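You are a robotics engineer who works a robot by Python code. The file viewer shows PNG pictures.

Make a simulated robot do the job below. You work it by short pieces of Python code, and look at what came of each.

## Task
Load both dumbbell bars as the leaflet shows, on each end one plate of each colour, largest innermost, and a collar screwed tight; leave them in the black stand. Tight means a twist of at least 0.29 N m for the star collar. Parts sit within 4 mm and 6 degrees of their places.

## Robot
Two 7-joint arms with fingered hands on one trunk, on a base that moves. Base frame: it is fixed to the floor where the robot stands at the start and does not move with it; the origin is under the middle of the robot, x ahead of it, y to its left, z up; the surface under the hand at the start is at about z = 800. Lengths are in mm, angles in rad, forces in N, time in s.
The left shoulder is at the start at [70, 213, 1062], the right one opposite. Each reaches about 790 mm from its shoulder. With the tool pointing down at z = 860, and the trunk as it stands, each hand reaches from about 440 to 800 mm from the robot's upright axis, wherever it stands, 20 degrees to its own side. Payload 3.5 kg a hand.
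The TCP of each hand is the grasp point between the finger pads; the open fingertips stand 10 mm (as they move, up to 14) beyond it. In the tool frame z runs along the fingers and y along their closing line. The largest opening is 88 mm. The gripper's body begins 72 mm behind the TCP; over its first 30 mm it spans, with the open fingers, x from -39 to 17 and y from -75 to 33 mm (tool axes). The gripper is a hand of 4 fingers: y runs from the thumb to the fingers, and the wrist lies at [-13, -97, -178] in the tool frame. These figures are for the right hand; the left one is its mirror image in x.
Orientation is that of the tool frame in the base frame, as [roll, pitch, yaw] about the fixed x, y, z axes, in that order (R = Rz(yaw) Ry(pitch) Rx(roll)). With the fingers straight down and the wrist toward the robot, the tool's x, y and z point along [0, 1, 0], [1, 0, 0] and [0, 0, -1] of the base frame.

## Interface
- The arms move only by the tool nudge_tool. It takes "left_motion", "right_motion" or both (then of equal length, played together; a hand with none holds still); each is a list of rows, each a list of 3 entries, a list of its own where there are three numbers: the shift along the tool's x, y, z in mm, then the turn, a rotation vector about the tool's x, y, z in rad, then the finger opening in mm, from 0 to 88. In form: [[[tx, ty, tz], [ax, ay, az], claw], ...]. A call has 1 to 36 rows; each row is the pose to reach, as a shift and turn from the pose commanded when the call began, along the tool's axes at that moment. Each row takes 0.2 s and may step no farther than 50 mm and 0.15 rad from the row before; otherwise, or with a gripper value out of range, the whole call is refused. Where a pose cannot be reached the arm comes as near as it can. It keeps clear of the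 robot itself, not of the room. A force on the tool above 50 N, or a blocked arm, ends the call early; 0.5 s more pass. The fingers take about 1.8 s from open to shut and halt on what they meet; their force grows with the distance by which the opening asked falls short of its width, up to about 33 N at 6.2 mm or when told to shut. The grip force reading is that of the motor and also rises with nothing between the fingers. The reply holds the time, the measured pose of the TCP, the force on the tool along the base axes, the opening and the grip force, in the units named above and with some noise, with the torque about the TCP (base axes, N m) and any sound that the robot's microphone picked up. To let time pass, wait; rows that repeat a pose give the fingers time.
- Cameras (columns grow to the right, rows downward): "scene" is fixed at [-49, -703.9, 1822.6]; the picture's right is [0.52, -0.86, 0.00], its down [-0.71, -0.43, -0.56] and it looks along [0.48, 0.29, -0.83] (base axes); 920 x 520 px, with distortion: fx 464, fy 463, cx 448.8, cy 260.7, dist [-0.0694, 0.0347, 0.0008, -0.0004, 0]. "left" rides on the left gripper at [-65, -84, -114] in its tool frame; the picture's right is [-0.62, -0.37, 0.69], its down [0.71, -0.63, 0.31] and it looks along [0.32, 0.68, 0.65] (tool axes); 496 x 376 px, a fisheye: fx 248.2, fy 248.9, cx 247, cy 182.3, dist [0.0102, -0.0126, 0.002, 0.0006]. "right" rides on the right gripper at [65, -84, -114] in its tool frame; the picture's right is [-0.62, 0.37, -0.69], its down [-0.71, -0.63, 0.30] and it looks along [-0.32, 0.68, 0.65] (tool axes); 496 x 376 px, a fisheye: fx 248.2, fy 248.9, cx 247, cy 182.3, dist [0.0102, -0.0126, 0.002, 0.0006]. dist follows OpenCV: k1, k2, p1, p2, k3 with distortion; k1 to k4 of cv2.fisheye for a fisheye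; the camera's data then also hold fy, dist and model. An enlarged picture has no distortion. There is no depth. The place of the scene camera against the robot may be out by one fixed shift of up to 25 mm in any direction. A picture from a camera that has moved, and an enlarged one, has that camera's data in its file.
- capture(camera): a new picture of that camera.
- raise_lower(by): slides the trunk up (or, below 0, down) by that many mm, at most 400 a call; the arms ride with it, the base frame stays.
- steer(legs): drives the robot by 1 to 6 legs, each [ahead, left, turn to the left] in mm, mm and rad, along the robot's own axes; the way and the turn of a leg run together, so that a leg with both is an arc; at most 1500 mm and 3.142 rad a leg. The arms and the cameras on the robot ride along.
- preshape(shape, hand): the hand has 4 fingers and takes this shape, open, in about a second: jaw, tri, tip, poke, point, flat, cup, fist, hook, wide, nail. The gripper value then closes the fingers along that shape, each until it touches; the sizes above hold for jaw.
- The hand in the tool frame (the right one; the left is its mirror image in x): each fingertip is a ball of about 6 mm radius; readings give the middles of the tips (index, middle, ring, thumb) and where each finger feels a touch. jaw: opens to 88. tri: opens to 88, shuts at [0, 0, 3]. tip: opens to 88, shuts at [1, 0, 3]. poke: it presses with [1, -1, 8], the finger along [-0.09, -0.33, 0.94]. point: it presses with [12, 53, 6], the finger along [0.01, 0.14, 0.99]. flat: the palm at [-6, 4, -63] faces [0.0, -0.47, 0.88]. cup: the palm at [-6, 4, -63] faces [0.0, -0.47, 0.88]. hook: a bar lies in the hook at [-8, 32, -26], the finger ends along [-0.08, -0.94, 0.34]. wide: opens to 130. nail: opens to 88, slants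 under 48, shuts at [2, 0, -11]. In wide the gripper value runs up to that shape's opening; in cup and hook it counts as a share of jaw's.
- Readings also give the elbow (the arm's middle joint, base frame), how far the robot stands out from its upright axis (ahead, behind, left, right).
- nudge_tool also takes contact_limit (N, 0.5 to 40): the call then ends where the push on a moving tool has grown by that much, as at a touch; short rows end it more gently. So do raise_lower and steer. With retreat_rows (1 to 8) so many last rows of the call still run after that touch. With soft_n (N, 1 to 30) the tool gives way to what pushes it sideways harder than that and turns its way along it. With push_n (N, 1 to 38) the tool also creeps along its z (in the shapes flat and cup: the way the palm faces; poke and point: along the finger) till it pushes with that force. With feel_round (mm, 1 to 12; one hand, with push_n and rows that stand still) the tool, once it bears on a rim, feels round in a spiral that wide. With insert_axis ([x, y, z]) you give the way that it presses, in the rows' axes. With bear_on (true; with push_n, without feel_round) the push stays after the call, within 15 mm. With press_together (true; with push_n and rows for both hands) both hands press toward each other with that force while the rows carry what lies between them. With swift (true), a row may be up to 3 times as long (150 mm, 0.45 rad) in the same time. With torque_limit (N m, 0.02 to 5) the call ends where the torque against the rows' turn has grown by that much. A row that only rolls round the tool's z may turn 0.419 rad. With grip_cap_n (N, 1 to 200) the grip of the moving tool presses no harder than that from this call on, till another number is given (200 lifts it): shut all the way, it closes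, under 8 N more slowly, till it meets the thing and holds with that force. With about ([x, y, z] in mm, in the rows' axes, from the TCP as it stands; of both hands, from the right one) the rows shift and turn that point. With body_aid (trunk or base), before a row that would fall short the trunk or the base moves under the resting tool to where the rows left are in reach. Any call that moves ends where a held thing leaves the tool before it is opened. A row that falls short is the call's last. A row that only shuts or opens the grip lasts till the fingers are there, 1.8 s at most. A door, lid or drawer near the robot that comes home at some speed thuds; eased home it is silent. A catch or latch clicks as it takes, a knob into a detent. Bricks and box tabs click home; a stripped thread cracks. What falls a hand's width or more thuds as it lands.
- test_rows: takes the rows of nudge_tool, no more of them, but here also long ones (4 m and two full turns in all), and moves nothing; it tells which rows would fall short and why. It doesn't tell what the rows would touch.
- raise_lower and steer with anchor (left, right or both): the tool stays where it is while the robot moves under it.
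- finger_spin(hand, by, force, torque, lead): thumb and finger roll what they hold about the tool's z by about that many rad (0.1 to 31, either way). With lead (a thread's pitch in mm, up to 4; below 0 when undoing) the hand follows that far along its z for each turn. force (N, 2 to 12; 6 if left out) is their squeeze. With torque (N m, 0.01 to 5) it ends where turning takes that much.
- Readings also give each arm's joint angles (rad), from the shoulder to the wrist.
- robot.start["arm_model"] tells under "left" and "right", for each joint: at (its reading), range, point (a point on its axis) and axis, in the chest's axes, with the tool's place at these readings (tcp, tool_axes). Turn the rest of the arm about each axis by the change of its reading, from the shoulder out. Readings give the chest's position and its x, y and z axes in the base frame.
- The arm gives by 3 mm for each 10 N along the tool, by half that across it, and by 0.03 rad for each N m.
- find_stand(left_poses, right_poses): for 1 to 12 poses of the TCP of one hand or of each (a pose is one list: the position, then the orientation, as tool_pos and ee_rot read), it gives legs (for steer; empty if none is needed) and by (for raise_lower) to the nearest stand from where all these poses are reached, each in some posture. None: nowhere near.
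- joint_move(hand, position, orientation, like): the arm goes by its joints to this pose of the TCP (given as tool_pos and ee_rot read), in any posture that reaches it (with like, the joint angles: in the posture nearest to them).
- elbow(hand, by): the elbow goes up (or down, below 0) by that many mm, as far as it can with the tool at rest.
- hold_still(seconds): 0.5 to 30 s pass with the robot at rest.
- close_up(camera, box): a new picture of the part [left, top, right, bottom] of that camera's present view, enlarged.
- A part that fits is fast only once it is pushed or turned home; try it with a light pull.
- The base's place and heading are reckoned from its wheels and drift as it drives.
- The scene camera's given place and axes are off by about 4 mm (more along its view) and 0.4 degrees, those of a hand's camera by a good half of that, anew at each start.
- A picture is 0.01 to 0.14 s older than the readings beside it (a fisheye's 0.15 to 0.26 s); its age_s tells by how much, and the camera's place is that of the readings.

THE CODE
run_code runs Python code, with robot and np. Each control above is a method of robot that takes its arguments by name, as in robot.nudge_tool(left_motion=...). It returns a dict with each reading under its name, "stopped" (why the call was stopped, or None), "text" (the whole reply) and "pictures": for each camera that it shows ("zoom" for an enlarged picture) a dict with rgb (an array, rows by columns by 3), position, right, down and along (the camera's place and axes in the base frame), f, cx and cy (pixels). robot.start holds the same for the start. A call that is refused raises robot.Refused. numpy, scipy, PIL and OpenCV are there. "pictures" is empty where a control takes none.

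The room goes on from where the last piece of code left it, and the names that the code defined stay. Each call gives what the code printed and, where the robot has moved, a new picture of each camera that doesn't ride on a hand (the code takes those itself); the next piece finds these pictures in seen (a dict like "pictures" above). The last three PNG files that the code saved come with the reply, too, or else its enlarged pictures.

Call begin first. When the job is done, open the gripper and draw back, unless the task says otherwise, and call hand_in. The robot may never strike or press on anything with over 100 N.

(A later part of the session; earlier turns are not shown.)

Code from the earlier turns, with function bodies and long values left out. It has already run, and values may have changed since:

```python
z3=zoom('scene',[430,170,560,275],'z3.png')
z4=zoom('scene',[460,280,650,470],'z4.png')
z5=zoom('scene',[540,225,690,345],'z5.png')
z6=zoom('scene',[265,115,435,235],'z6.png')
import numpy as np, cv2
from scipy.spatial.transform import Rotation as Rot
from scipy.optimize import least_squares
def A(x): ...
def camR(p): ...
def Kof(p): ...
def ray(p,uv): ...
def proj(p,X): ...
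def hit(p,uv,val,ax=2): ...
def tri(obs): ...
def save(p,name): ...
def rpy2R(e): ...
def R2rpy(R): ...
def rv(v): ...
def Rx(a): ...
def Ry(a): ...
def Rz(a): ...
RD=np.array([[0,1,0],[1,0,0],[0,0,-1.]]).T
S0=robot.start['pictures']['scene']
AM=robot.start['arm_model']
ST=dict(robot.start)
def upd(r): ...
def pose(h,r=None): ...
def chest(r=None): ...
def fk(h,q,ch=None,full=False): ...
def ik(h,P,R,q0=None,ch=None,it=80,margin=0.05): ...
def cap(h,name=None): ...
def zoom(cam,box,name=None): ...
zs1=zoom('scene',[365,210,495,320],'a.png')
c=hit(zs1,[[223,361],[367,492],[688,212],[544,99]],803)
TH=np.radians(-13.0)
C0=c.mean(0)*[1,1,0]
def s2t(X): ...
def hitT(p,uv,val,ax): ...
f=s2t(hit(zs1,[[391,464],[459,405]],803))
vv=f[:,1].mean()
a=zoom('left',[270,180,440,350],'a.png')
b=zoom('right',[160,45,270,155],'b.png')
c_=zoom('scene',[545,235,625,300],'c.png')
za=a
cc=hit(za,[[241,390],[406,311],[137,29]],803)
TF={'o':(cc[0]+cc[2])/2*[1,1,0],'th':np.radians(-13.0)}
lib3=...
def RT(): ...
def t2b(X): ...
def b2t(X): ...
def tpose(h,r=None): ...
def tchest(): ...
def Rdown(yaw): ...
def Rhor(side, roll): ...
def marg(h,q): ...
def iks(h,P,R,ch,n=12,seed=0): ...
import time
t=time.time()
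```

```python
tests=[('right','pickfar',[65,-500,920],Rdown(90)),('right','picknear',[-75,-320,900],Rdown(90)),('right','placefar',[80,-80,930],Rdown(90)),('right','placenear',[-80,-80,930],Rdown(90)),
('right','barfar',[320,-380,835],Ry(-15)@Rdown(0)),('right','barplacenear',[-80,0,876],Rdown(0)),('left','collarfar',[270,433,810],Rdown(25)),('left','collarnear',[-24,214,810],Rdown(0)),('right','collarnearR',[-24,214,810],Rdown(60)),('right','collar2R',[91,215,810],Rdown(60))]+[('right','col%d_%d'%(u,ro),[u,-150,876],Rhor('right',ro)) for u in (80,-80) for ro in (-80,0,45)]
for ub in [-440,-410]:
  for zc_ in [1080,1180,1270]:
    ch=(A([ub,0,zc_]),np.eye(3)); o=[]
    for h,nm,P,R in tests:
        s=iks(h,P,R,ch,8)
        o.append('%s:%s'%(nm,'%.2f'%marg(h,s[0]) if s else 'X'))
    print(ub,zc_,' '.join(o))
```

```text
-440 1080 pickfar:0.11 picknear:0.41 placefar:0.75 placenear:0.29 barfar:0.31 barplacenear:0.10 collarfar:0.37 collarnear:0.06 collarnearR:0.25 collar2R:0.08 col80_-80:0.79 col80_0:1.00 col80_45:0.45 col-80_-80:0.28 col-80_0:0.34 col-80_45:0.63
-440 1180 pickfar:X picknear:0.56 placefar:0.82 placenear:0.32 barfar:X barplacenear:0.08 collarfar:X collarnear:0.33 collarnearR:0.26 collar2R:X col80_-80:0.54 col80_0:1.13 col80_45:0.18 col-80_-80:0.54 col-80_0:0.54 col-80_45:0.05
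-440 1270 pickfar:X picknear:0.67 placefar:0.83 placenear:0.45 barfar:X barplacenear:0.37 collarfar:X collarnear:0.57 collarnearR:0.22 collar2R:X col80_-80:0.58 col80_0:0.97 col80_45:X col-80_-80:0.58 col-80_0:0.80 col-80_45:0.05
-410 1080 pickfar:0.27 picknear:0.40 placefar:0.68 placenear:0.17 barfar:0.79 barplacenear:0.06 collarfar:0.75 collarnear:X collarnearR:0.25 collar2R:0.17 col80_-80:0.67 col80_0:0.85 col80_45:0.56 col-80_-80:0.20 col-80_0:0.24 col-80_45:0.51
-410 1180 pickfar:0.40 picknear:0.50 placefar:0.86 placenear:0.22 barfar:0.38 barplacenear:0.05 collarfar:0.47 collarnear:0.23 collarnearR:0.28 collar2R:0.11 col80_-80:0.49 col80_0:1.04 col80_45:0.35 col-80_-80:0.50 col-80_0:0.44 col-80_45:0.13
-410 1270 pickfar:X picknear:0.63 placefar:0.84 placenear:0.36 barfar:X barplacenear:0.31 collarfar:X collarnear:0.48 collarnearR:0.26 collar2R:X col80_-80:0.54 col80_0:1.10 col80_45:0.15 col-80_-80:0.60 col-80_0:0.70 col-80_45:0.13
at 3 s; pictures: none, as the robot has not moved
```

```python
r=upd(robot.raise_lower(by=120))
r=upd(robot.steer(legs=[[100,0,-0.008]])); print(r['text'])
print(tchest(),tpose('left'),tpose('right'))
L2=cap('left','l.png'); R2=cap('right','r.png')
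```

```text
time_s: 6.9
left_tool_pos: [539.4, -373.3, 1199.3]
left_ee_rot: [-3.135, -0.002, 1.345]
left_ft_force: [0.0, 0.6, -0.4]
left_wrist_torque: [0.05, 0.04, -0.02]
left_finger_gap: 87.5
left_grasp_force: 0.1
left_shape: jaw
left_fingertips: [[-4.8, 49.1, 2.6], [8.8, 50.2, 2.9], [22.2, 50.6, -0.1], [-0.5, -49.9, 0.7]]
left_joint angles: [2.683, -0.108, 0.953, 1.464, 0.946, -0.529, 0.023]
left_elbow: [293.5, -116.2, 1437.9]
right_tool_pos: [277.0, -738.7, 1247.9]
right_ee_rot: [-3.136, -0.001, 1.343]
right_ft_force: [0.2, 0.2, 0.7]
right_wrist_torque: [-0.04, 0.03, 0.01]
right_finger_gap: 87.7
right_grasp_force: 0.0
right_shape: jaw
right_fingertips: [[4.6, 49.0, 2.0], [-9.1, 49.7, 3.0], [-23.5, 49.9, 0.4], [0.6, -50.3, 1.5]]
right_joint angles: [2.962, -0.024, -1.384, 1.803, -1.211, -0.686, -0.264]
right_elbow: [123.3, -477.2, 1469.4]
trunk travel left (down, up): [-744.0, 96.0]
robot x, y, heading: [49.6, -220.2, -0.228]
stands out: [574.0, 265.0, 270.0, 511.0]
chest position: [55.8, -223.6, 1181.4]
chest axes: [[0.9744, -0.2246, -0.0046], [0.2246, 0.9745, 0.0016], [0.0041, -0.0026, 1.0]]
(array([-408.9 ,    3.38, 1181.4 ]), array([[ 1., -0.,  0.],
       [ 0.,  1., -0.],
       [-0.,  0.,  1.]])) (array([  95.98,  -33.7 , 1199.3 ]), array([[-0.  ,  1.  , -0.01],
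       [ 1.  ,  0.  ,  0.  ],
       [ 0.  , -0.01, -1.  ]])) (array([ -77.5 , -448.76, 1247.9 ]), array([[ 0.  ,  1.  , -0.01],
       [ 1.  , -0.  ,  0.  ],
       [ 0.  , -0.01, -1.  ]]))
at 7 s; pictures: scene, l.png, r.png
```

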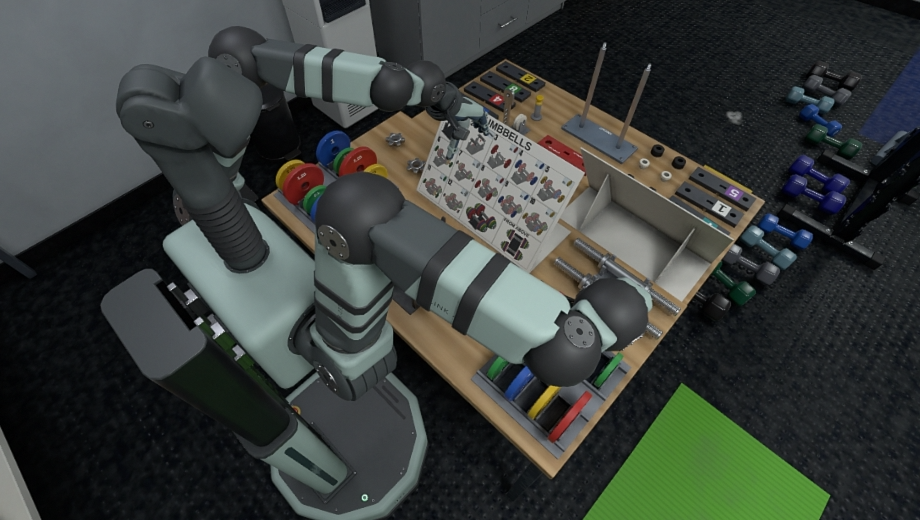

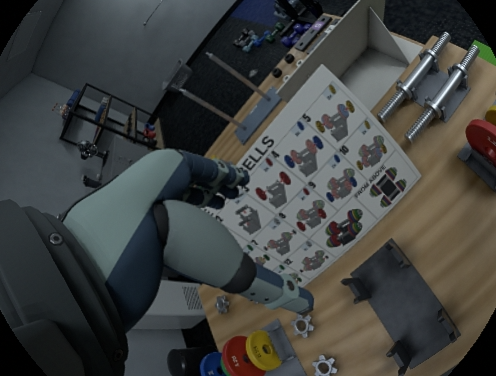

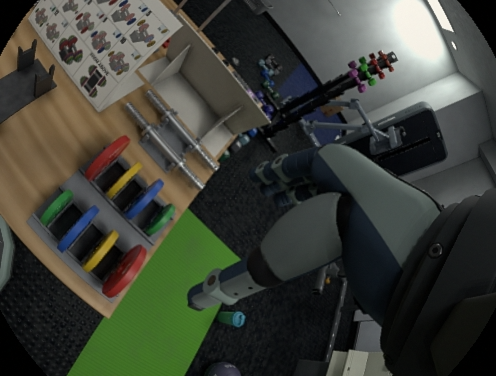

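```python
lib4=r'''
GR={'left':88.,'right':88.}
def rows_to(h,way,grip=None,step=30,astep=0.1,start=None):
    # way: list of (P,R) in table frame
    p0,R0=start or tpose(h); g=GR[h] if grip is None else grip
    rows=[]; pa,Ra=p0,R0
    for P,R in way:
        P=pa if P is None else A(P); R=Ra if R is None else R
        w=Rot.from_matrix(Ra.T@R).as_rotvec()
        n=max(1,int(np.ceil(max(np.linalg.norm(P-pa)/step,np.linalg.norm(w)/astep))))
        for i in range(1,n+1):
            s=i/n; p=pa+(P-pa)*s; Ri=Ra@rv(w*s)
            rows.append([(R0.T@(p-p0)).tolist(),Rot.from_matrix(R0.T@Ri).as_rotvec().tolist(),float(g)])
        pa,Ra=P,R
    return rows
def nudge(h,rows,**kw):
    r=upd(robot.nudge_tool(**{h+'_motion':rows},**kw)); GR[h]=rows[-1][2]
    if r['stopped']: print('STOPPED',h,r['stopped'])
    for k in r:
        if 'sound' in k or 'heard' in k: print('SOUND',r[k])
    return r
def test(h,way,**kw):
    rows=rows_to(h,way,**kw); return robot.test_rows(**{h+'_motion':rows[:36]})
def path(h,way,grip=None,step=30,astep=0.1,**kw):
    rows=rows_to(h,way,grip,step,astep)
    assert len(rows)<=36,len(rows)
    return nudge(h,rows,**kw)
def go(h,P=None,R=None,grip=None,step=30,astep=0.1,**kw):
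    return path(h,[(P,R)],grip,step,astep,**kw)
def setgrip(h,g,n=1,**kw):
    return nudge(h,[[[0,0,0],[0,0,0],float(g)]]*n,**kw)
def still(s=0.5): return upd(robot.hold_still(seconds=s))
def frc(h,r=None): return A((r or ST)[h+'_ft_force'])@RT()
def trq(h,r=None): return A((r or ST)[h+'_wrist_torque'])@RT()
def rep(h,Rref=None):
    p,R=tpose(h)
    s='%s p=%s'%(h,p)
    if Rref is not None: s+=' rerr(deg)=%s'%np.degrees(Rot.from_matrix(R@Rref.T).as_rotvec())
    else: s+=' y=%s z=%s'%(R[:,1],R[:,2])
    print(s,'F',frc(h),'T',trq(h),'gap',ST[h+'_finger_gap'],'gf',ST[h+'_grasp_force'],'q',A(ST[h+'_joint angles']),'elb',b2t(ST[h+'_elbow']).round(),'chz',ST['chest position'][2])
'''
open('lib4.py','w').write(lib4); exec(lib4)
wr=[([-40,-330,1100],Rdown(90))]; wl=[([0,200,1180],Rdown(-40)),([-40,300,1100],Rdown(-90))]
print(test('right',wr)['text']); print(test('left',wl)['text'])
```

```text
every row is in reach
right fingertips at the last pose, as now bent (base frame): [[343.0, -580.0, 1100.0], [357.0, -583.0, 1099.0], [371.0, -586.0, 1103.0], [326.0, -678.0, 1101.0]]
every row is in reach
left fingertips at the last pose, as now bent (base frame): [[463.0, -62.0, 1100.0], [476.0, -66.0, 1099.0], [490.0, -70.0, 1102.0], [490.0, 33.0, 1101.0]]
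at 7 s; pictures: scene
```

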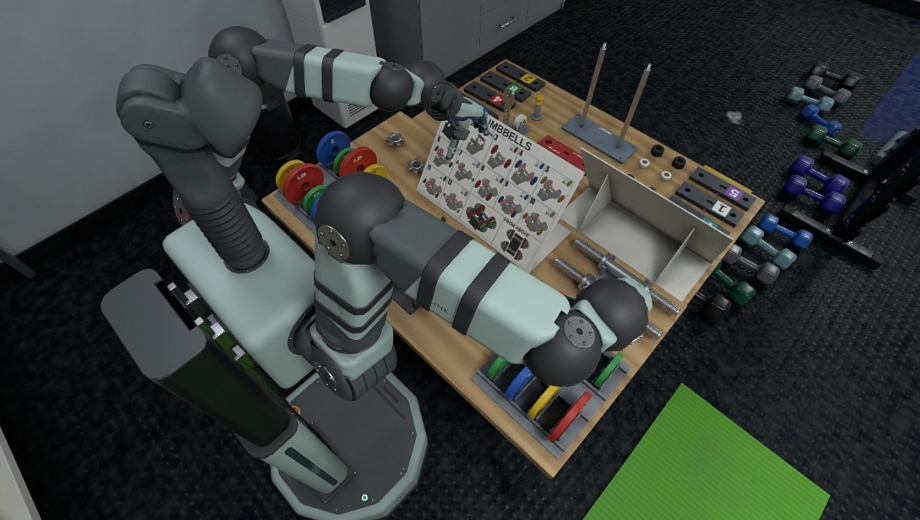

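```python
path('left',wl); path('right',wr); r=still(); rep('left',Rdown(-90)); rep('right',Rdown(90)); print(r['text'])
L3=cap('left','l.png'); R3=cap('right','r.png')
```

```text
left p=[ -42.99  301.94 1100.7 ] rerr(deg)=[-0.26 -0.23  0.28] F [-0.15 -0.24  0.6 ] T [-0.03 -0.05  0.04] gap 87.5 gf 0.1 q [ 2.66  1.22  0.85  1.88  1.3  -0.93 -2.33] elb [-271.  487. 1281.] chz 1180.5
right p=[ -40.97 -330.51 1101.3 ] rerr(deg)=[ 0.03  0.17 -0.21] F [0.44 0.31 0.  ] T [-0.    0.01  0.02] gap 87.7 gf 0.1 q [ 2.71  0.31 -0.78  1.77 -1.25 -1.03 -1.35] elb [-210. -317. 1424.] chz 1180.5
time_s: 16.5
left_tool_pos: [479.5, -15.0, 1100.7]
left_ee_rot: [3.137, -0.004, -0.222]
left_ft_force: [-0.2, -0.2, 0.6]
left_mean force: [-0.16, 0.29, -0.14]
left_wrist_torque: [-0.04, -0.04, 0.04]
left_finger_gap: 87.5
left_grasp_force: 0.1
left_shape: jaw
left_fingertips: [[-4.8, 49.1, 2.6], [8.8, 50.2, 2.9], [22.2, 50.6, -0.1], [-0.5, -49.9, 0.7]]
left_joint angles: [2.656, 1.22, 0.85, 1.88, 1.299, -0.927, -2.332]
left_elbow: [298.5, 216.4, 1280.6]
right_tool_pos: [339.2, -631.7, 1101.3]
right_ee_rot: [3.141, -0.003, 2.911]
right_ft_force: [0.5, 0.2, 0.0]
right_mean force: [0.11, -0.09, -0.05]
right_wrist_torque: [0.0, 0.01, 0.02]
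right_finger_gap: 87.7
right_grasp_force: 0.1
right_shape: jaw
right_fingertips: [[4.6, 49.0, 2.0], [-9.1, 49.7, 3.0], [-23.5, 49.9, 0.4], [0.6, -50.3, 1.5]]
right_joint angles: [2.714, 0.307, -0.777, 1.772, -1.248, -1.033, -1.349]
right_elbow: [177.2, -580.3, 1423.8]
trunk travel left (down, up): [-744.0, 96.0]
robot x, y, heading: [49.6, -220.2, -0.228]
stands out: [434.0, 265.0, 555.0, 525.0]
chest position: [53.9, -220.9, 1180.5]
chest axes: [[0.9744, -0.2247, -0.0024], [0.2247, 0.9744, -0.0003], [0.0024, -0.0003, 1.0]]
at 16 s; pictures: scene, l.png, r.png
```

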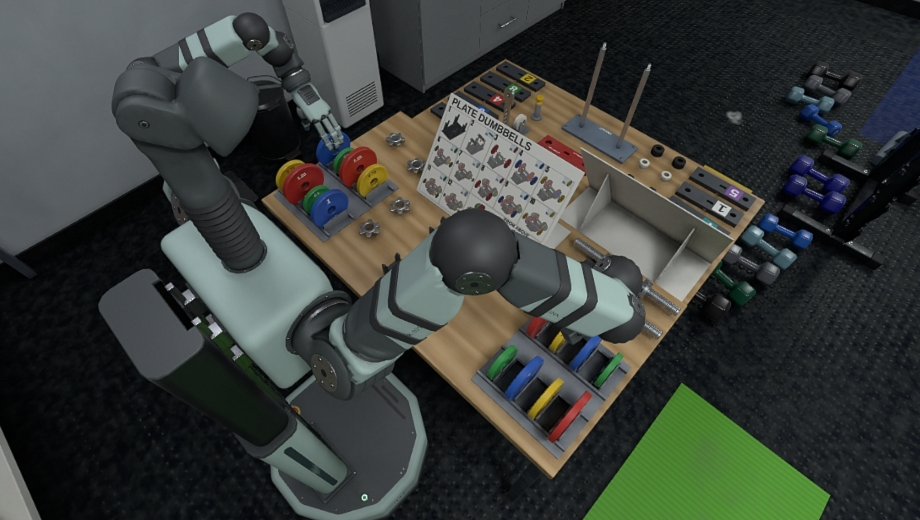

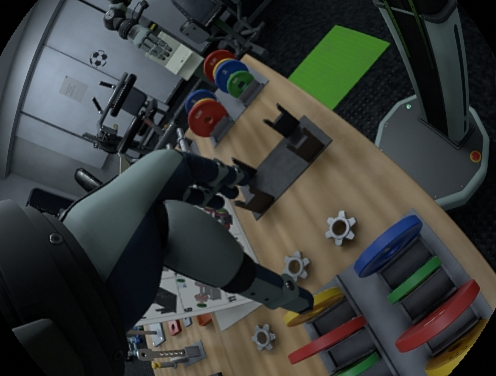

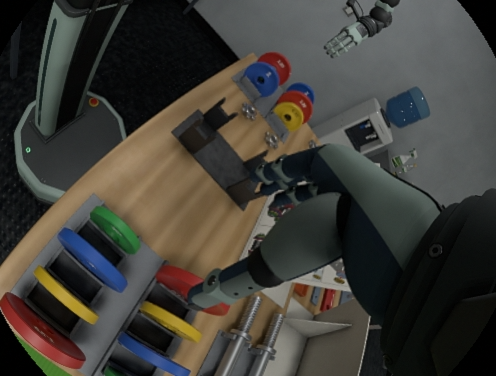

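```python
lib5=r'''
CAMFIX={'left':np.zeros(6),'right':np.zeros(6),'scene':np.zeros(6)}
def tcam(p,cam,fix=None):
    # camera dict in the table frame, with mount correction
    f=CAMFIX[cam] if fix is None else fix
    q=dict(p); R=RT().T@camR(p); q['position']=b2t(p['position'])+R@f[:3]; R=R@rv(f[3:])
    q['right'],q['down'],q['along']=R.T; q['raw']=p; q['cam']=cam; return q
def tcap(cam,name=None): return tcam(cap(cam,name),cam)
def tzoom(cam,X,rad,base=None):
    base=base or tcap(cam); X=A(X)
    d=X-base['position']; d/=np.linalg.norm(d); e1=np.cross(d,[0.3,0.5,0.8]); e1/=np.linalg.norm(e1); e2=np.cross(d,e1)
    uv=proj(base,[X+rad*(np.cos(a)*e1+np.sin(a)*e2) for a in np.linspace(0,6.28,17)])
    H,W=base['rgb'].shape[:2]; lo=np.clip(uv.min(0),0,[W-9,H-9]); hi=np.clip(uv.max(0),lo+8,[W,H])
    return tcam(zoom(cam,[lo[0],lo[1],hi[0],hi[1]]),cam)
def upright(p,X,rad,size=700,up=(0,0,1),gain=1.0):
    X=A(X); o=A(p['position']); d=X-o; L=np.linalg.norm(d); d/=L
    r=np.cross(d,A(up)); r/=np.linalg.norm(r); dn=np.cross(d,r)
    q={'position':o,'right':r,'down':dn,'along':d,'f':size/2*L/rad,'cx':size/2,'cy':size/2}
    yy,xx=np.mgrid[0:size,0:size]; P=o+100*(d+((xx-q['cx'])/q['f'])[...,None]*r+((yy-q['cy'])/q['f'])[...,None]*dn)
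    m=proj(p,P.reshape(-1,3)).reshape(size,size,2).astype(np.float32)
    im=cv2.remap(p['rgb'],m[...,0],m[...,1],cv2.INTER_CUBIC)
    if gain!=1: im=(255*(im/255.)**(1/gain)).astype(np.uint8)
    q['rgb']=im; return q
def look(cam,X,rad,name=None,size=700,up=(0,0,1),gain=1.3):
    z=tzoom(cam,X,rad); q=upright(z,X,rad,size,up,gain); q['src']=z
    if name: save(q,name)
    return q
def draw(p,lines,name=None,col=(0,255,0),im=None):
    im=p['rgb'].copy() if im is None else im
    for Ls in lines:
        uv=proj(p,Ls)
        if len(uv)==1: cv2.drawMarker(im,tuple(int(round(x)) for x in uv[0]),col,cv2.MARKER_CROSS,9,1)
        else: cv2.polylines(im,[np.round(np.clip(uv,-5000,5000)*16).astype(np.int32)],False,col,1,cv2.LINE_AA,4)
    if name: save(im,name)
    return im
def circ(c,r,n=(0,1,0),N=73):
    n=A(n)/np.linalg.norm(n); e1=np.cross(n,[0,0,1] if abs(n[2])<0.9 else [0,1,0]); e1/=np.linalg.norm(e1); e2=np.cross(e1,n)
    a=np.linspace(0,2*np.pi,N); return A(c)+r*(np.cos(a)[:,None]*e1+np.sin(a)[:,None]*e2)
'''
open('lib5.py','w').write(lib5); exec(lib5)
MASK={}
poly=np.array([(183,290),(245,245),(260,215),(247,160),(325,138),(380,155),(440,195),(496,185),(496,376),(340,376),(330,267),(270,295),(195,317)])
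for h in ['right','left']:
    m=np.zeros((376,496),np.uint8); cv2.circle(m,(247,182),265,1,-1); pp=poly.copy()
    if h=='left': pp[:,0]=494-pp[:,0]
    cv2.fillPoly(m,[pp.astype(np.int32)],0); MASK[h]=m
CT={}
for h,pc in [('left',L3),('right',R3)]:
    p,R=pose(h); CT[h]=(R.T@(A(pc['position'])-p),R.T@camR(pc)); print(CT[h])
def camat(h,P,R):
    q={k:v for k,v in L3.items() if k!='rgb'}; q['position']=A(P)+R@CT[h][0]; q['right'],q['down'],q['along']=(R@CT[h][1]).T; return q
def vis(h,P,R,X):
    uv=np.round(proj(camat(h,P,R),X)).astype(int); ok=(uv[:,0]>5)&(uv[:,0]<490)&(uv[:,1]>5)&(uv[:,1]<370)
    ok[ok]=MASK[h][uv[ok,1],uv[ok,0]]>0; return ok
LO=A([172,20,800]); Lup=A([0.5,0,0.866])
LP=np.array([LO+[0,v,0]+s*Lup for v in np.linspace(-180,180,7) for s in np.linspace(20,200,5)])
g=np.random.default_rng(1); CP={}
for h,sg in [('right',-1),('left',1)]:
    c=[]
    while len(c)<60:
        P=A([g.uniform(-60,90),sg*g.uniform(60,280),g.uniform(1000,1100)]); R=Rz(-sg*g.uniform(-30,110))@Ry(g.uniform(-35,35))@Rx(g.uniform(-30,30))@RD
        if vis(h,P,R,LP).mean()<0.75: continue
        q,e,a=ik(h,P,R,None,tchest(),margin=0.25)
        if e<1 and a<0.01: c.append((P,R))
    sel=[c[0]]
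    dist=lambda a,b: np.linalg.norm(a[0]-b[0])/250+np.linalg.norm(Rot.from_matrix(a[1].T@b[1]).as_rotvec())
    while len(sel)<7: sel.append(max(c,key=lambda a:min(dist(a,b) for b in sel)))
    o=[]; cur=tpose(h)
    while sel:
        i=int(np.argmin([dist(cur,b) for b in sel])); cur=sel.pop(i); o.append(cur)
    CP[h]=o
    for P,R in o: print(h,P.round(),R[:,1],R[:,2],(P+R@[13*sg,-97,-178]).round())
```

```text
(array([ -63.38,  -83.38, -114.84]), array([[-0.62,  0.71,  0.32],
       [-0.37, -0.63,  0.68],
       [ 0.69,  0.31,  0.65]]))
(array([  65.84,  -83.21, -112.85]), array([[-0.62, -0.72, -0.32],
       [ 0.37, -0.63,  0.69],
       [-0.69,  0.31,  0.65]]))
right [  45. -257. 1076.] [0.24 0.95 0.2 ] [ 0.23  0.14 -0.96] [  -8. -378. 1231.]
right [  69.  -65. 1050.] [0.37 0.82 0.43] [ 0.47  0.23 -0.85] [ -40. -193. 1164.]
right [  74. -147. 1055.] [ 0.56  0.7  -0.45] [ 0.06 -0.57 -0.82] [  20. -119. 1249.]
right [ -17. -272. 1026.] [ 0.29  0.79 -0.54] [-0.43 -0.39 -0.81] [  43. -285. 1220.]
right [ -20. -224. 1095.] [ 0.88  0.34 -0.33] [-0.45  0.36 -0.82] [ -24. -332. 1267.]
right [  84. -219. 1054.] [0.9  0.14 0.4 ] [ 0.28  0.52 -0.81] [ -49. -337. 1153.]
right [  23. -101. 1009.] [ 0.93 -0.34 -0.17] [-0.11  0.18 -0.98] [ -52. -113. 1197.]
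left [  73.  253. 1068.] [-0.1  -0.93  0.36] [ 0.25 -0.37 -0.89] [  51.  409. 1195.]
left [  73.  204. 1043.] [ 0.87 -0.35  0.36] [ 0.12 -0.55 -0.83] [ -26.  346. 1150.]
left [  50.  250. 1053.] [ 0.86  0.26 -0.43] [-0.24 -0.53 -0.81] [   3.  329. 1234.]
left [ -45.   66. 1093.] [ 0.9  -0.1  -0.43] [-0.44 -0.29 -0.85] [ -54.  139. 1282.]
left [  55.   62. 1011.] [ 0.99 -0.14  0.09] [ 0.13  0.23 -0.96] [ -61.   46. 1177.]
left [  84.   71. 1083.] [ 0.56 -0.77 -0.29] [ 0.01  0.36 -0.93] [  38.   89. 1280.]
left [  62.  270. 1090.] [ 0.58 -0.68 -0.44] [-0.6 -0.  -0.8] [ 120.  345. 1269.]
at 16 s; pictures: none, as the robot has not moved
```

```python
CAL=[]
def grab(h,tag):
    base=tcap(h); o={'h':h,'base':base,'pose':tpose(h),'q':A(ST[h+'_joint angles']),'z':[]}
    for X,rad in [(LO+[0,-100,0]+130*Lup,130),(LO+[0,100,0]+130*Lup,130),([0,0,830],150)]:
        if vis(h,*tpose(h),[X])[0]: o['z'].append(tzoom(h,X,rad,base))
    p,R=tpose(h); print(tag,len(o['z']),R.T@(base['position']-p),np.degrees(Rot.from_matrix(CT[h][1].T@R.T@camR(base)).as_rotvec()))
    CAL.append(o)
for h,home in [('right',([-40,-330,1100],Rdown(90))),('left',([-40,300,1100],Rdown(-90)))]:
    for i,(P,R) in enumerate(CP[h]):
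        t=test(h,[(P,R)])['text']
        if not t.startswith('every'): print(t); continue
        r=go(h,P,R); still(0.7); rep(h,R)
        if r['stopped']: raise SystemExit
        grab(h,h+str(i))
    go(h,*home)
save(np.vstack([np.hstack([o['base']['rgb'] for o in CAL[i:i+3]]) for i in (0,3,7)]),'a.png')
```

```text
right p=[  43.42 -257.25 1075.8 ] rerr(deg)=[-0.15 -0.2   0.46] F [-0.73  0.04 -0.2 ] T [-0.01 -0.03  0.01] gap 87.7 gf 0.0 q [ 2.63  0.29 -0.6   1.88 -1.14 -0.53 -1.34] elb [-185. -308. 1412.] chz 1180.5
right0 3 [  64.22  -81.88 -112.57] [-0.23 -0.11  0.08]
right p=[  68.58  -65.27 1049.8 ] rerr(deg)=[ 0.35  0.19 -0.34] F [-0.83 -0.4   0.5 ] T [ 0.04 -0.02  0.03] gap 87.7 gf 0.2 q [ 2.54  0.02 -0.18  2.24 -1.03  0.36 -1.34] elb [-152. -217. 1405.] chz 1180.4
right1 3 [  63.91  -81.38 -113.4 ] [-0.08  0.08  0.02]
right p=[  75.7  -145.01 1055.8 ] rerr(deg)=[-0.18  0.05  0.35] F [-0.22 -0.36  0.9 ] T [-0.04 -0.01  0.  ] gap 87.6 gf 0.1 q [ 2.76 -0.21  0.14  1.94 -0.02 -0.4  -0.88] elb [-209. -144. 1437.] chz 1182.0
right2 2 [  63.2   -85.38 -115.4 ] [-0.12  0.12  0.14]
right p=[ -14.94 -272.98 1026.3 ] rerr(deg)=[-0.23 -0.08 -0.01] F [-0.05 -0.22  0.8 ] T [ 0.01 -0.01  0.01] gap 87.6 gf 0.2 q [ 2.62  0.14 -0.18  1.88 -0.15 -0.92 -1.17] elb [-174. -254. 1421.] chz 1182.1
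right3 3 [  64.88  -84.47 -114.61] [-0.21  0.04  0.14]
right p=[ -22.07 -223.42 1094.6 ] rerr(deg)=[-0.14 -0.02  0.12] F [ 0.29 -1.27 -0.3 ] T [ 0.   -0.01  0.02] gap 87.6 gf 0.1 q [ 2.96  0.43 -0.24  2.07 -0.26 -0.76 -0.28] elb [-268. -337. 1438.] chz 1180.8
right4 3 [  65.05  -83.19 -115.07] [-0.17  0.03 -0.03]
right p=[  84.62 -220.54 1055.8 ] rerr(deg)=[ 0.37  0.12 -0.33] F [ 0.35  0.7  -0.3 ] T [ 0.04  0.01 -0.01] gap 87.6 gf 0.1 q [ 2.74  0.79 -0.23  2.18 -0.53  0.12 -0.77] elb [-239. -423. 1359.] chz 1180.8
right5 3 [  64.84  -85.27 -113.12] [-0.02  0.01  0.01]
right p=[  20.13 -100.37 1008.1 ] rerr(deg)=[-0.17 -0.01  0.04] F [-0.22 -0.36 -0.6 ] T [-0.    0.01  0.01] gap 87.6 gf 0.0 q [ 2.77 -0.15  0.34  2.26  0.22 -0.04  0.72] elb [-212. -157. 1443.] chz 1181.0
right6 3 [  64.44  -83.96 -113.9 ] [-0.09  0.05  0.02]
left p=[  72.54  251.85 1067.5 ] rerr(deg)=[ 0.18  0.08 -0.37] F [-1.   -0.54 -0.2 ] T [ 0.01 -0.04 -0.01] gap 87.5 gf 0.0 q [ 2.19  1.18  0.94  1.65  0.55 -0.97 -2.3 ] elb [-227.  483. 1246.] chz 1180.4
left0 3 [ -63.67  -83.17 -114.14] [-0.14 -0.11 -0.04]
left p=[  74.89  204.77 1043.7 ] rerr(deg)=[ 0.28 -0.27  0.11] F [-0.37 -0.19  0.9 ] T [-0.03 -0.01  0.04] gap 87.5 gf 0.1 q [ 2.04  1.39  1.04  2.1   0.36 -0.12 -1.09] elb [-270.  506. 1206.] chz 1180.4
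left1 3 [ -65.38  -84.45 -113.04] [-0.12  0.02  0.  ]
left p=[  47.31  249.1  1054.2 ] rerr(deg)=[-0.18  0.07  0.01] F [-0.38  0.32  0.5 ] T [-0.01 -0.   -0.02] gap 87.5 gf 0.0 q [ 2.24  1.11  1.16  1.94  1.2  -0.27 -0.14] elb [-214.  469. 1269.] chz 1182.5
left2 3 [ -65.3   -83.37 -113.75] [-0.09 -0.03 -0.06]
left p=[ -45.37   65.96 1094.6 ] rerr(deg)=[-0.24 -0.04 -0.07] F [ 0.57  0.64 -0.2 ] T [-0.01  0.02  0.  ] gap 87.5 gf 0.0 q [ 2.3   0.67  1.37  2.18  1.11 -0.41  0.15] elb [-152.  377. 1346.] chz 1181.6
left3 3 [ -65.36  -83.1  -114.68] [-0.15 -0.16  0.13]
left p=[  55.64   61.88 1010.5 ] rerr(deg)=[0.26 0.   0.01] F [-0.24  0.15  0.  ] T [0.01 0.02 0.03] gap 87.4 gf 0.0 q [2.31 0.06 1.02 2.1  1.2  0.26 0.18] elb [-115.  209. 1369.] chz 1181.2
left4 3 [ -64.46  -83.33 -114.97] [-0.07 -0.11  0.04]
left p=[  84.26   72.18 1082.6 ] rerr(deg)=[ 0.11  0.06 -0.21] F [-0.08  0.8  -0.4 ] T [-0.    0.01  0.01] gap 87.4 gf 0.0 q [ 2.39  0.3   0.99  1.73  0.88 -0.38 -1.11] elb [-136.  282. 1382.] chz 1181.2
left5 3 [ -63.82  -80.94 -114.46] [-0.12  0.12  0.07]
left p=[  60.39  266.69 1088.5 ] rerr(deg)=[-0.28  0.14  0.12] F [-0.57 -0.64 -0.2 ] T [-0.01  0.02  0.01] gap 87.4 gf 0.0 q [ 2.34  0.55  0.58  1.27  1.05 -1.19 -1.48] elb [-141.  355. 1346.] chz 1181.8
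left6 3 [ -65.28  -85.34 -115.08] [-0.16 -0.06  0.09]
at 64 s; pictures: scene, a.png
```

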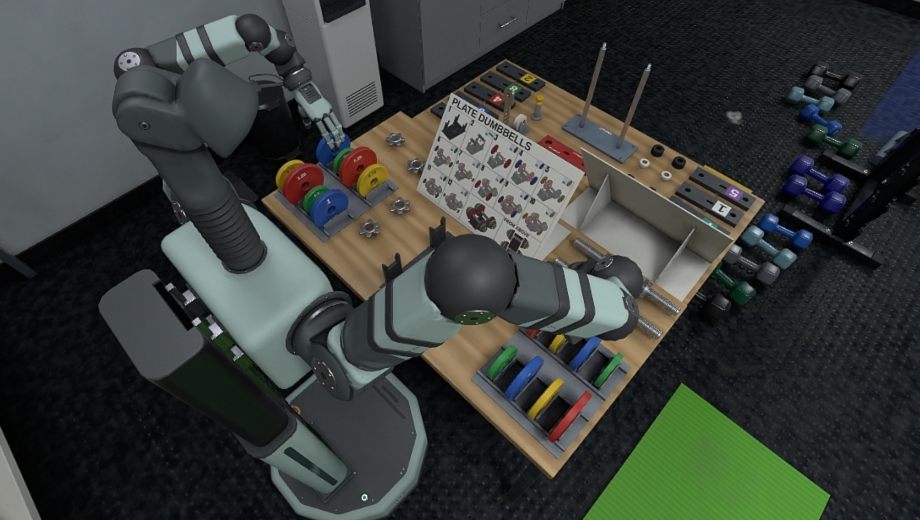

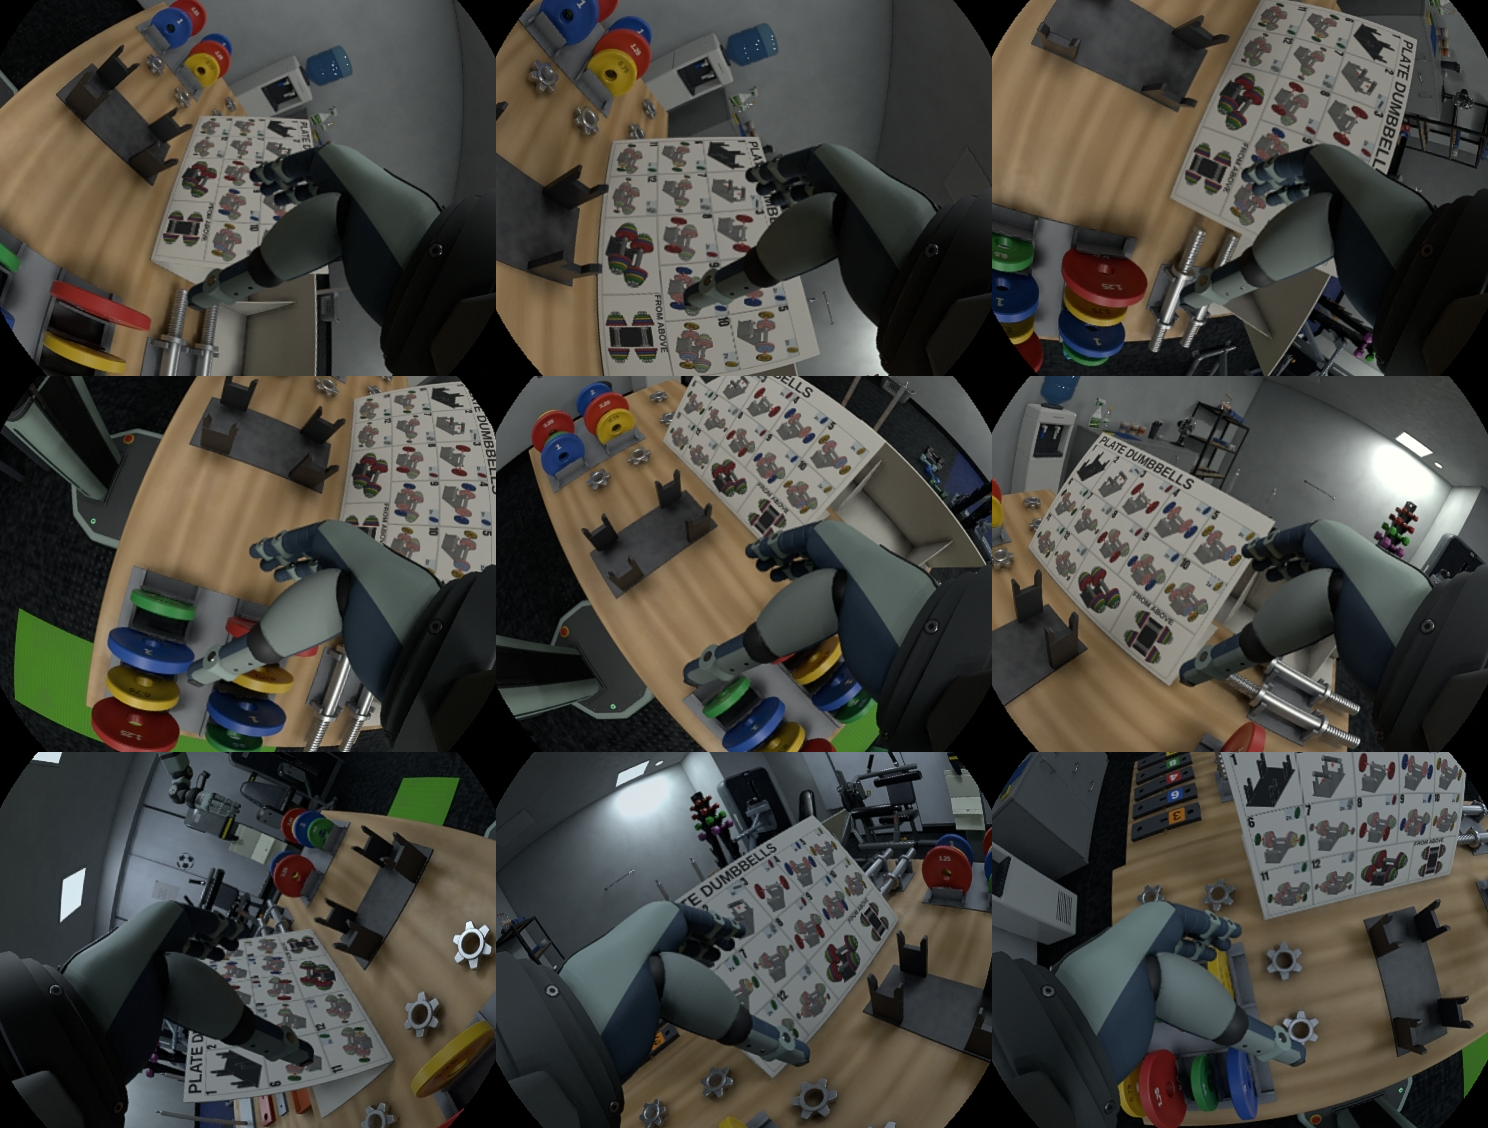

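```python
for i in range(6):
    r=still(0.5); o=[]
    for h in ['right','left']:
        p,R=tpose(h); c=tcap(h)
        o+= [p, A(r[h+'_ee_rot'])*1000, c['position'], R.T@(c['position']-p)]
    print(*o)
```

```text
[ -39.93 -330.99 1098.  ] [3140.    1. 2913.] [-103.84 -415.13 1213.7 ] [  63.65  -84.06 -115.9 ] [ -38.03  302.26 1101.6 ] [-3139.    -3.  -221.] [-101.77  386.28 1216.6 ] [ -62.89  -84.69 -114.97]
[ -39.81 -331.07 1098.  ] [3140.    1. 2913.] [-103.72 -415.2  1213.7 ] [  63.65  -84.06 -115.9 ] [ -37.91  302.19 1101.6 ] [-3139.    -3.  -221.] [-101.65  386.21 1216.6 ] [ -62.89  -84.69 -114.97]
[ -39.81 -331.07 1098.  ] [3140.    1. 2913.] [-103.7 -415.3 1213.6] [  63.63  -84.16 -115.8 ] [ -37.89  302.09 1101.6 ] [-3139.    -3.  -221.] [-101.63  386.11 1216.6 ] [ -62.89  -84.69 -114.97]
[ -39.79 -331.16 1098.  ] [3140.    1. 2913.] [-103.7 -415.3 1213.6] [  63.65  -84.06 -115.8 ] [ -37.89  302.09 1101.6 ] [-3139.    -3.  -221.] [-101.63  386.11 1216.6 ] [ -62.89  -84.69 -114.97]
[ -39.81 -331.07 1098.  ] [3140.    1. 2913.] [-103.7 -415.3 1213.6] [  63.63  -84.16 -115.8 ] [ -37.89  302.09 1101.6 ] [-3139.    -3.  -221.] [-101.63  386.11 1216.6 ] [ -62.89  -84.69 -114.97]
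[ -39.81 -331.07 1098.  ] [3140.    1. 2913.] [-103.7 -415.3 1213.6] [  63.63  -84.16 -115.8 ] [ -37.89  302.09 1101.6 ] [-3139.    -3.  -221.] [-101.63  386.11 1216.6 ] [ -62.89  -84.69 -114.97]
at 67 s; pictures: scene
```

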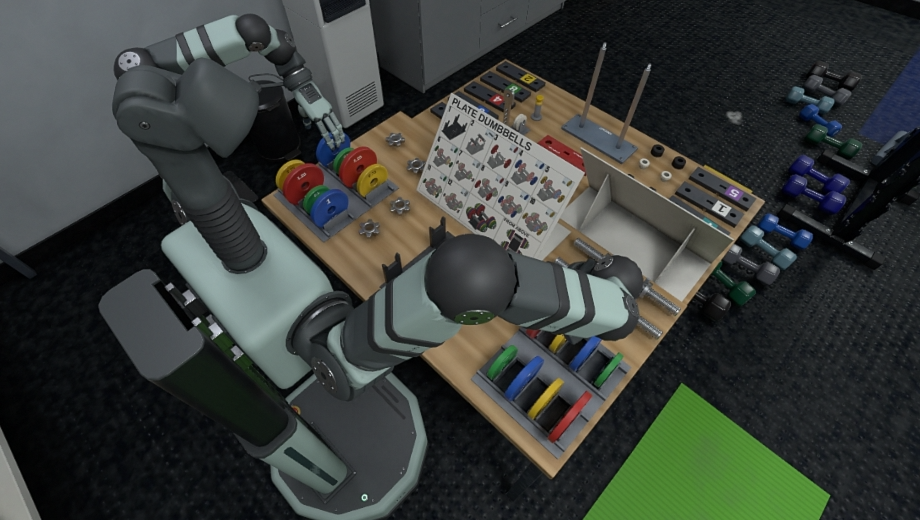

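```python
Lup=A([0.45,0,0.89]); Lup/=np.linalg.norm(Lup)
SC=3.0; vv_,ss_=np.meshgrid(np.arange(250,-210,-1/SC),np.arange(310,-10,-1/SC))
G=LO*[1,0,1]+vv_[...,None]*A([0,1,0])+ss_[...,None]*Lup
sift=cv2.SIFT_create(6000,contrastThreshold=0.02)
def rect(z,base,h):
    m=proj(z,G.reshape(-1,3)).reshape(G.shape[:2]+(2,)).astype(np.float32)
    im=cv2.remap(z['rgb'],m[...,0],m[...,1],cv2.INTER_CUBIC)
    H,W=z['rgb'].shape[:2]
    ok=(m[...,0]>4)&(m[...,0]<W-5)&(m[...,1]>4)&(m[...,1]<H-5)
    if h!='scene':
        mb=proj(base,G.reshape(-1,3)).reshape(G.shape[:2]+(2,)).astype(np.float32)
        ok&=cv2.remap(MASK[h],mb[...,0],mb[...,1],cv2.INTER_NEAREST)>0
    return im,ok.astype(np.uint8),m
zsL=tcam(zoom('scene',[410,88,590,215]),'scene')
RECT=[]
for i,o in enumerate(CAL):
    for z in o['z']:
        im,ok,m=rect(z,o['base'],o['h'])
        if ok.mean()>0.05: RECT.append((i,z,im,ok,m))
print(len(RECT))
ims=[cv2.resize(x[2]*x[3][...,None],None,fx=0.25,fy=0.25,interpolation=cv2.INTER_AREA) for x in RECT[:20]]
save(np.vstack([np.hstack(ims[i:i+4]) for i in range(0,20,4)]),'a.png')
```

```text
40
at 67 s; pictures: a.png
```

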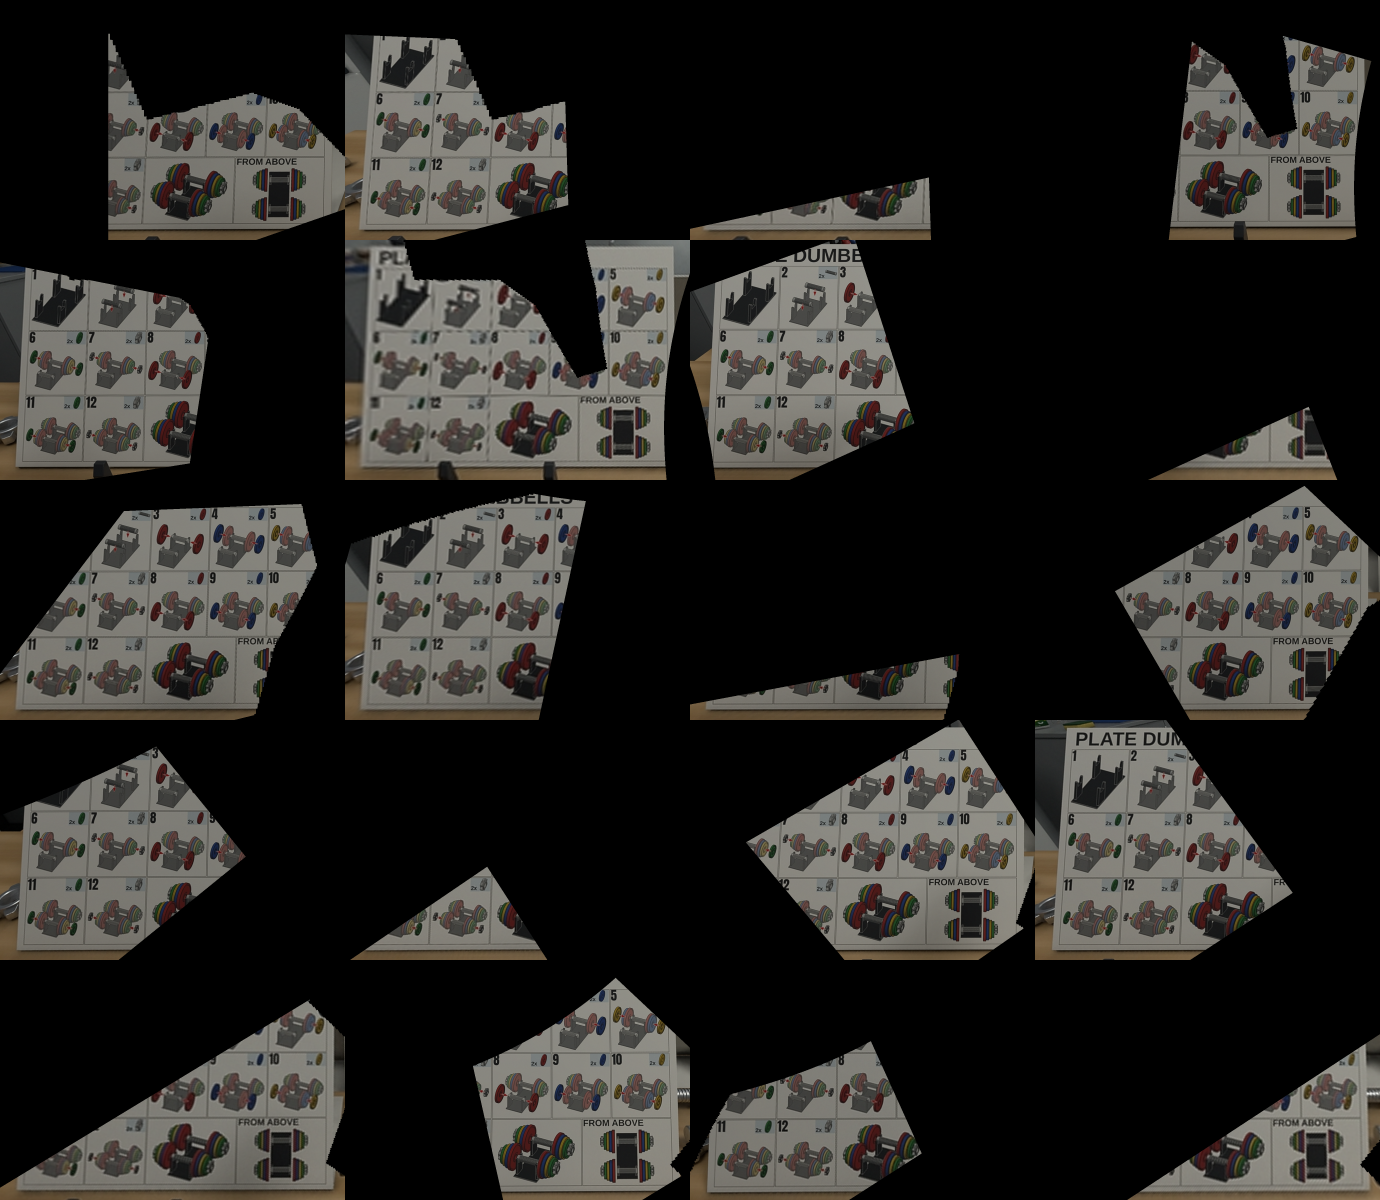

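```python
FE=[]
for i,z,im,ok,m in RECT:
    gimg=cv2.cvtColor(im,cv2.COLOR_RGB2GRAY); okk=cv2.erode(ok,np.ones((15,15),np.uint8))
    okk[ss_<18]=0; okk[ss_>285]=0; okk[vv_>205]=0; okk[vv_<-175]=0
    if ok.mean()<0.15: continue
    kp,de=sift.detectAndCompute(gimg,okk)
    if len(kp)<30: continue
    xy=np.array([k.pt for k in kp],np.float32)
    uv=np.stack([cv2.remap(m[...,j],xy[:,0:1].copy(),xy[:,1:2].copy(),cv2.INTER_LINEAR)[:,0] for j in (0,1)],1)
    FE.append((i,z,xy,uv,de))
bf=cv2.BFMatcher(); PAIRS=[]
for a in range(len(FE)):
    for b in range(a+1,len(FE)):
        if FE[a][0]==FE[b][0]: continue
        ms=[m[0] for m in bf.knnMatch(FE[a][4],FE[b][4],k=2) if len(m)==2 and m[0].distance<0.7*m[1].distance]
        ia=np.array([m.queryIdx for m in ms],int); ib=np.array([m.trainIdx for m in ms],int)
        if len(ia)<25: continue
        k=np.linalg.norm(FE[a][2][ia]-FE[b][2][ib],axis=1)<90; ia,ib=ia[k],ib[k]
        if len(ia)<25: continue
        Hm,inl=cv2.findHomography(FE[a][2][ia],FE[b][2][ib],cv2.RANSAC,1.2); k=inl[:,0]>0
        if k.sum()<25: continue
        s=np.random.default_rng(0).permutation(np.where(k)[0])[:25]
        PAIRS.append((FE[a][0],FE[b][0],ray(FE[a][1],FE[a][3][ia[s]])@camR(FE[a][1]),ray(FE[b][1],FE[b][3][ib[s]])@camR(FE[b][1])))
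print(len(FE),len(PAIRS))
VI=np.concatenate([[p[0]]*25 for p in PAIRS]); VJ=np.concatenate([[p[1]]*25 for p in PAIRS]); DI=np.vstack([p[2] for p in PAIRS]); DJ=np.vstack([p[3] for p in PAIRS])
CTm={h:(np.mean([o['pose'][1].T@(o['base']['position']-o['pose'][0]) for o in CAL if o['h']==h],0),Rot.from_matrix([o['pose'][1].T@camR(o['base']) for o in CAL if o['h']==h]).mean().as_matrix()) for h in ('left','right')}
def solve(src,free,w=1):
    PO=[(o['base']['position'],camR(o['base'])) if src=='cam' else (o['pose'][0]+o['pose'][1]@CTm[o['h']][0],o['pose'][1]@CTm[o['h']][1]) for o in CAL]
    def res(x):
        n=A([1,x[1]/100,x[2]/100]); O=[];RR=[]
        for k,(o,(p,R)) in enumerate(zip(CAL,PO)):
            f=x[3:9] if o['h']=='right' else x[9:15]; p=p+R@f[:3]; R=R@rv(f[3:]/300)
            if free: d=x[15+6*k:21+6*k]; p=p+d[:3]; R=rv(d[3:]/300)@R
            O.append(p); RR.append(R)
        O=np.array(O); RR=np.array(RR)
        def H(V,D):
            d=np.einsum('nij,nj->ni',RR[V],D); t=(x[0]-(O[V]-[0,0,800])@n)/(d@n); return O[V]+d*t[:,None]
        e=(H(VI,DI)-H(VJ,DJ))[:,1:].ravel()
        return np.r_[e,x[15:]*w] if free else e
    s=least_squares(res,np.r_[172,0,-50,np.zeros(12+(6*len(CAL) if free else 0))],loss='soft_l1',f_scale=0.5)
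    print(src,free,'rms',np.sqrt(np.mean(s.fun[:len(VI)*2]**2)),s.x[:3],'R',s.x[3:9],'L',s.x[9:15])
    if free: print(s.x[15:].reshape(-1,6).std(0))
    return s
s1=solve('cam',False); s2=solve('tcp',False); s3=solve('cam',True); s4=solve('tcp',True)
print(CTm)
```

```text
34 477
cam False rms 0.8810776636069175 [165.94   0.31 -57.87] R [-2.52 -2.91 -2.12 -1.24  0.01 -0.2 ] L [ 0.23 -0.43 -0.49  0.97 -0.42 -2.29]
tcp False rms 0.79285929744869 [167.53   0.46 -57.93] R [-0.66 -1.81 -2.64 -1.14 -1.16  0.28] L [-0.53 -3.72 -2.76 -1.31 -0.14 -1.88]
cam True rms 0.22690227006201258 [163.2    0.23 -57.77] R [-2.12 -2.14  1.01 -0.01 -0.43  0.54] L [-0.66 -4.88  1.4  -0.55  0.31 -0.63]
[1.01 1.67 0.7  0.23 0.27 0.28]
tcp True rms 0.22813500894374347 [164.41   0.2  -57.8 ] R [-2.8  -1.28  0.27 -0.11 -0.44  0.61] L [-0.2  -3.94  1.11 -0.51  0.4  -0.55]
[1.24 1.07 0.7  0.25 0.32 0.26]
{'left': (array([ -64.75,  -83.39, -114.3 ]), array([[-0.62,  0.71,  0.32],
       [-0.37, -0.63,  0.68],
       [ 0.69,  0.3 ,  0.65]])), 'right': (array([  64.36,  -83.65, -114.01]), array([[-0.62, -0.71, -0.32],
       [ 0.37, -0.63,  0.68],
       [-0.69,  0.31,  0.65]]))}
at 67 s; pictures: none, as the robot has not moved
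```

```python
def solve2(wc,free=True,w=0.3,armoff=True):
    PO=[]
    for o in CAL:
        pc,Rc=o['base']['position'],camR(o['base']); pt,Rt=o['pose'][0]+o['pose'][1]@CTm[o['h']][0],o['pose'][1]@CTm[o['h']][1]
        PO.append((wc*pc+(1-wc)*pt, Rt@rv(wc*Rot.from_matrix(Rt.T@Rc).as_rotvec())))
    def res(x):
        n=A([1,x[1]/100,x[2]/100]); O=[];RR=[]
        for k,(o,(p,R)) in enumerate(zip(CAL,PO)):
            f=x[3:9] if o['h']=='right' else x[9:15]; p=p+R@f[:3]; R=R@rv(f[3:]/300)
            if o['h']=='left' and armoff: p=p+x[15:18]
            if free: d=x[18+6*k:24+6*k]; p=p+d[:3]; R=rv(d[3:]/300)@R
            O.append(p); RR.append(R)
        O=np.array(O); RR=np.array(RR)
        def H(V,D):
            d=np.einsum('nij,nj->ni',RR[V],D); t=(x[0]-(O[V]-[0,0,800])@n)/(d@n); return O[V]+d*t[:,None]
        L=np.mean(np.linalg.norm(O-[230,20,900],axis=1))/400
        e=(H(VI[::3],DI[::3])-H(VJ[::3],DJ[::3]))[:,1:].ravel()/L
        return np.r_[e,x[3:18]*w*0.4,x[18:]*w]
    s=least_squares(res,np.r_[172,0,-50,np.zeros(15+(6*len(CAL) if free else 0))],loss='soft_l1',f_scale=0.5)
    print(wc,free,'rms',np.sqrt(np.mean(s.fun[:len(VI[::3])*2]**2)).round(3),s.x[:3],'R',s.x[3:9],'L',s.x[9:15],'off',s.x[15:18])
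    if free: print(s.x[18:].reshape(-1,6).std(0))
    return s
for wc in (0,0.5,1): s=solve2(wc); 
s5=solve2(0.5); print(s5.x[18:].reshape(-1,6))
for wc in (0,0.5,1): s=solve2(wc,False,1); 
```

```text
0 True rms 0.203 [151.66   0.45 -57.88] R [ 0.14  0.02 -5.1   0.33 -0.76  0.51] L [-0.23 -2.66  3.64 -1.04  0.27 -0.76] off [ -4.74 -10.51   7.65]
[1.68 2.59 1.18 0.29 0.4  0.3 ]
0.5 True rms 0.203 [153.04   0.46 -57.86] R [ 0.23 -0.75 -4.67  0.36 -0.73  0.51] L [-0.55 -3.2   3.05 -1.04  0.24 -0.75] off [-4.41 -8.29  7.11]
[1.41 2.21 1.1  0.26 0.34 0.29]
1 True rms 0.203 [153.43   0.47 -57.84] R [ 0.38 -1.59 -4.4   0.39 -0.73  0.49] L [-0.77 -3.72  2.82 -1.05  0.2  -0.76] off [-4.44 -6.74  7.05]
[1.34 2.1  1.21 0.34 0.36 0.35]
0.5 True rms 0.203 [153.04   0.46 -57.86] R [ 0.23 -0.75 -4.67  0.36 -0.73  0.51] L [-0.55 -3.2   3.05 -1.04  0.24 -0.75] off [-4.41 -8.29  7.11]
[1.41 2.21 1.1  0.26 0.34 0.29]
[[ 0.84  3.53  1.28  0.45  0.26 -0.14]
 [ 0.57 -1.53  3.53  0.3   0.39  0.29]
 [-1.36 -3.83  0.28  0.03  0.14  0.73]
 [-3.1   0.65 -0.43  0.13 -0.26  0.16]
 [-1.81  1.21 -1.06 -0.24  0.67  0.14]
 [-0.16  1.81  1.5   0.15 -0.2   0.24]
 [-1.12 -3.7   1.24 -0.35  0.56 -0.36]
 [-0.62 -1.31  0.15  0.54 -0.08 -0.3 ]
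 [-2.3  -1.04  0.31 -0.04 -0.38  0.41]
 [-0.35 -2.05  0.64  0.25 -0.37  0.3 ]
 [ 2.6   2.03 -0.37  0.14 -0.01  0.29]
 [-0.52  1.53  0.35  0.58  0.38 -0.11]
 [ 0.17  2.18 -0.    0.09  0.48  0.29]
 [ 0.79 -1.53 -0.48 -0.02  0.2   0.31]]
0 False rms 0.663 [166.84   0.52 -58.09] R [ 0.07 -1.83 -2.41 -1.36 -1.36  0.32] L [-0.45 -2.21 -1.64 -0.62  0.03 -2.3 ] off [ 0.48 -1.74  0.36]
0.5 False rms 0.502 [166.98   0.47 -57.93] R [-1.49 -2.51 -2.33 -1.38 -0.49  0.11] L [ 0.24 -1.31 -1.    0.23 -0.28 -2.29] off [ 0.76 -0.4   0.14]
1 False rms 0.767 [166.96   0.47 -57.79] R [-2.97 -3.08 -2.34 -1.22  0.28 -0.11] L [ 0.9  -0.26 -0.31  1.18 -0.57 -2.26] off [ 1.    1.03 -0.04]
at 67 s; pictures: none, as the robot has not moved
```

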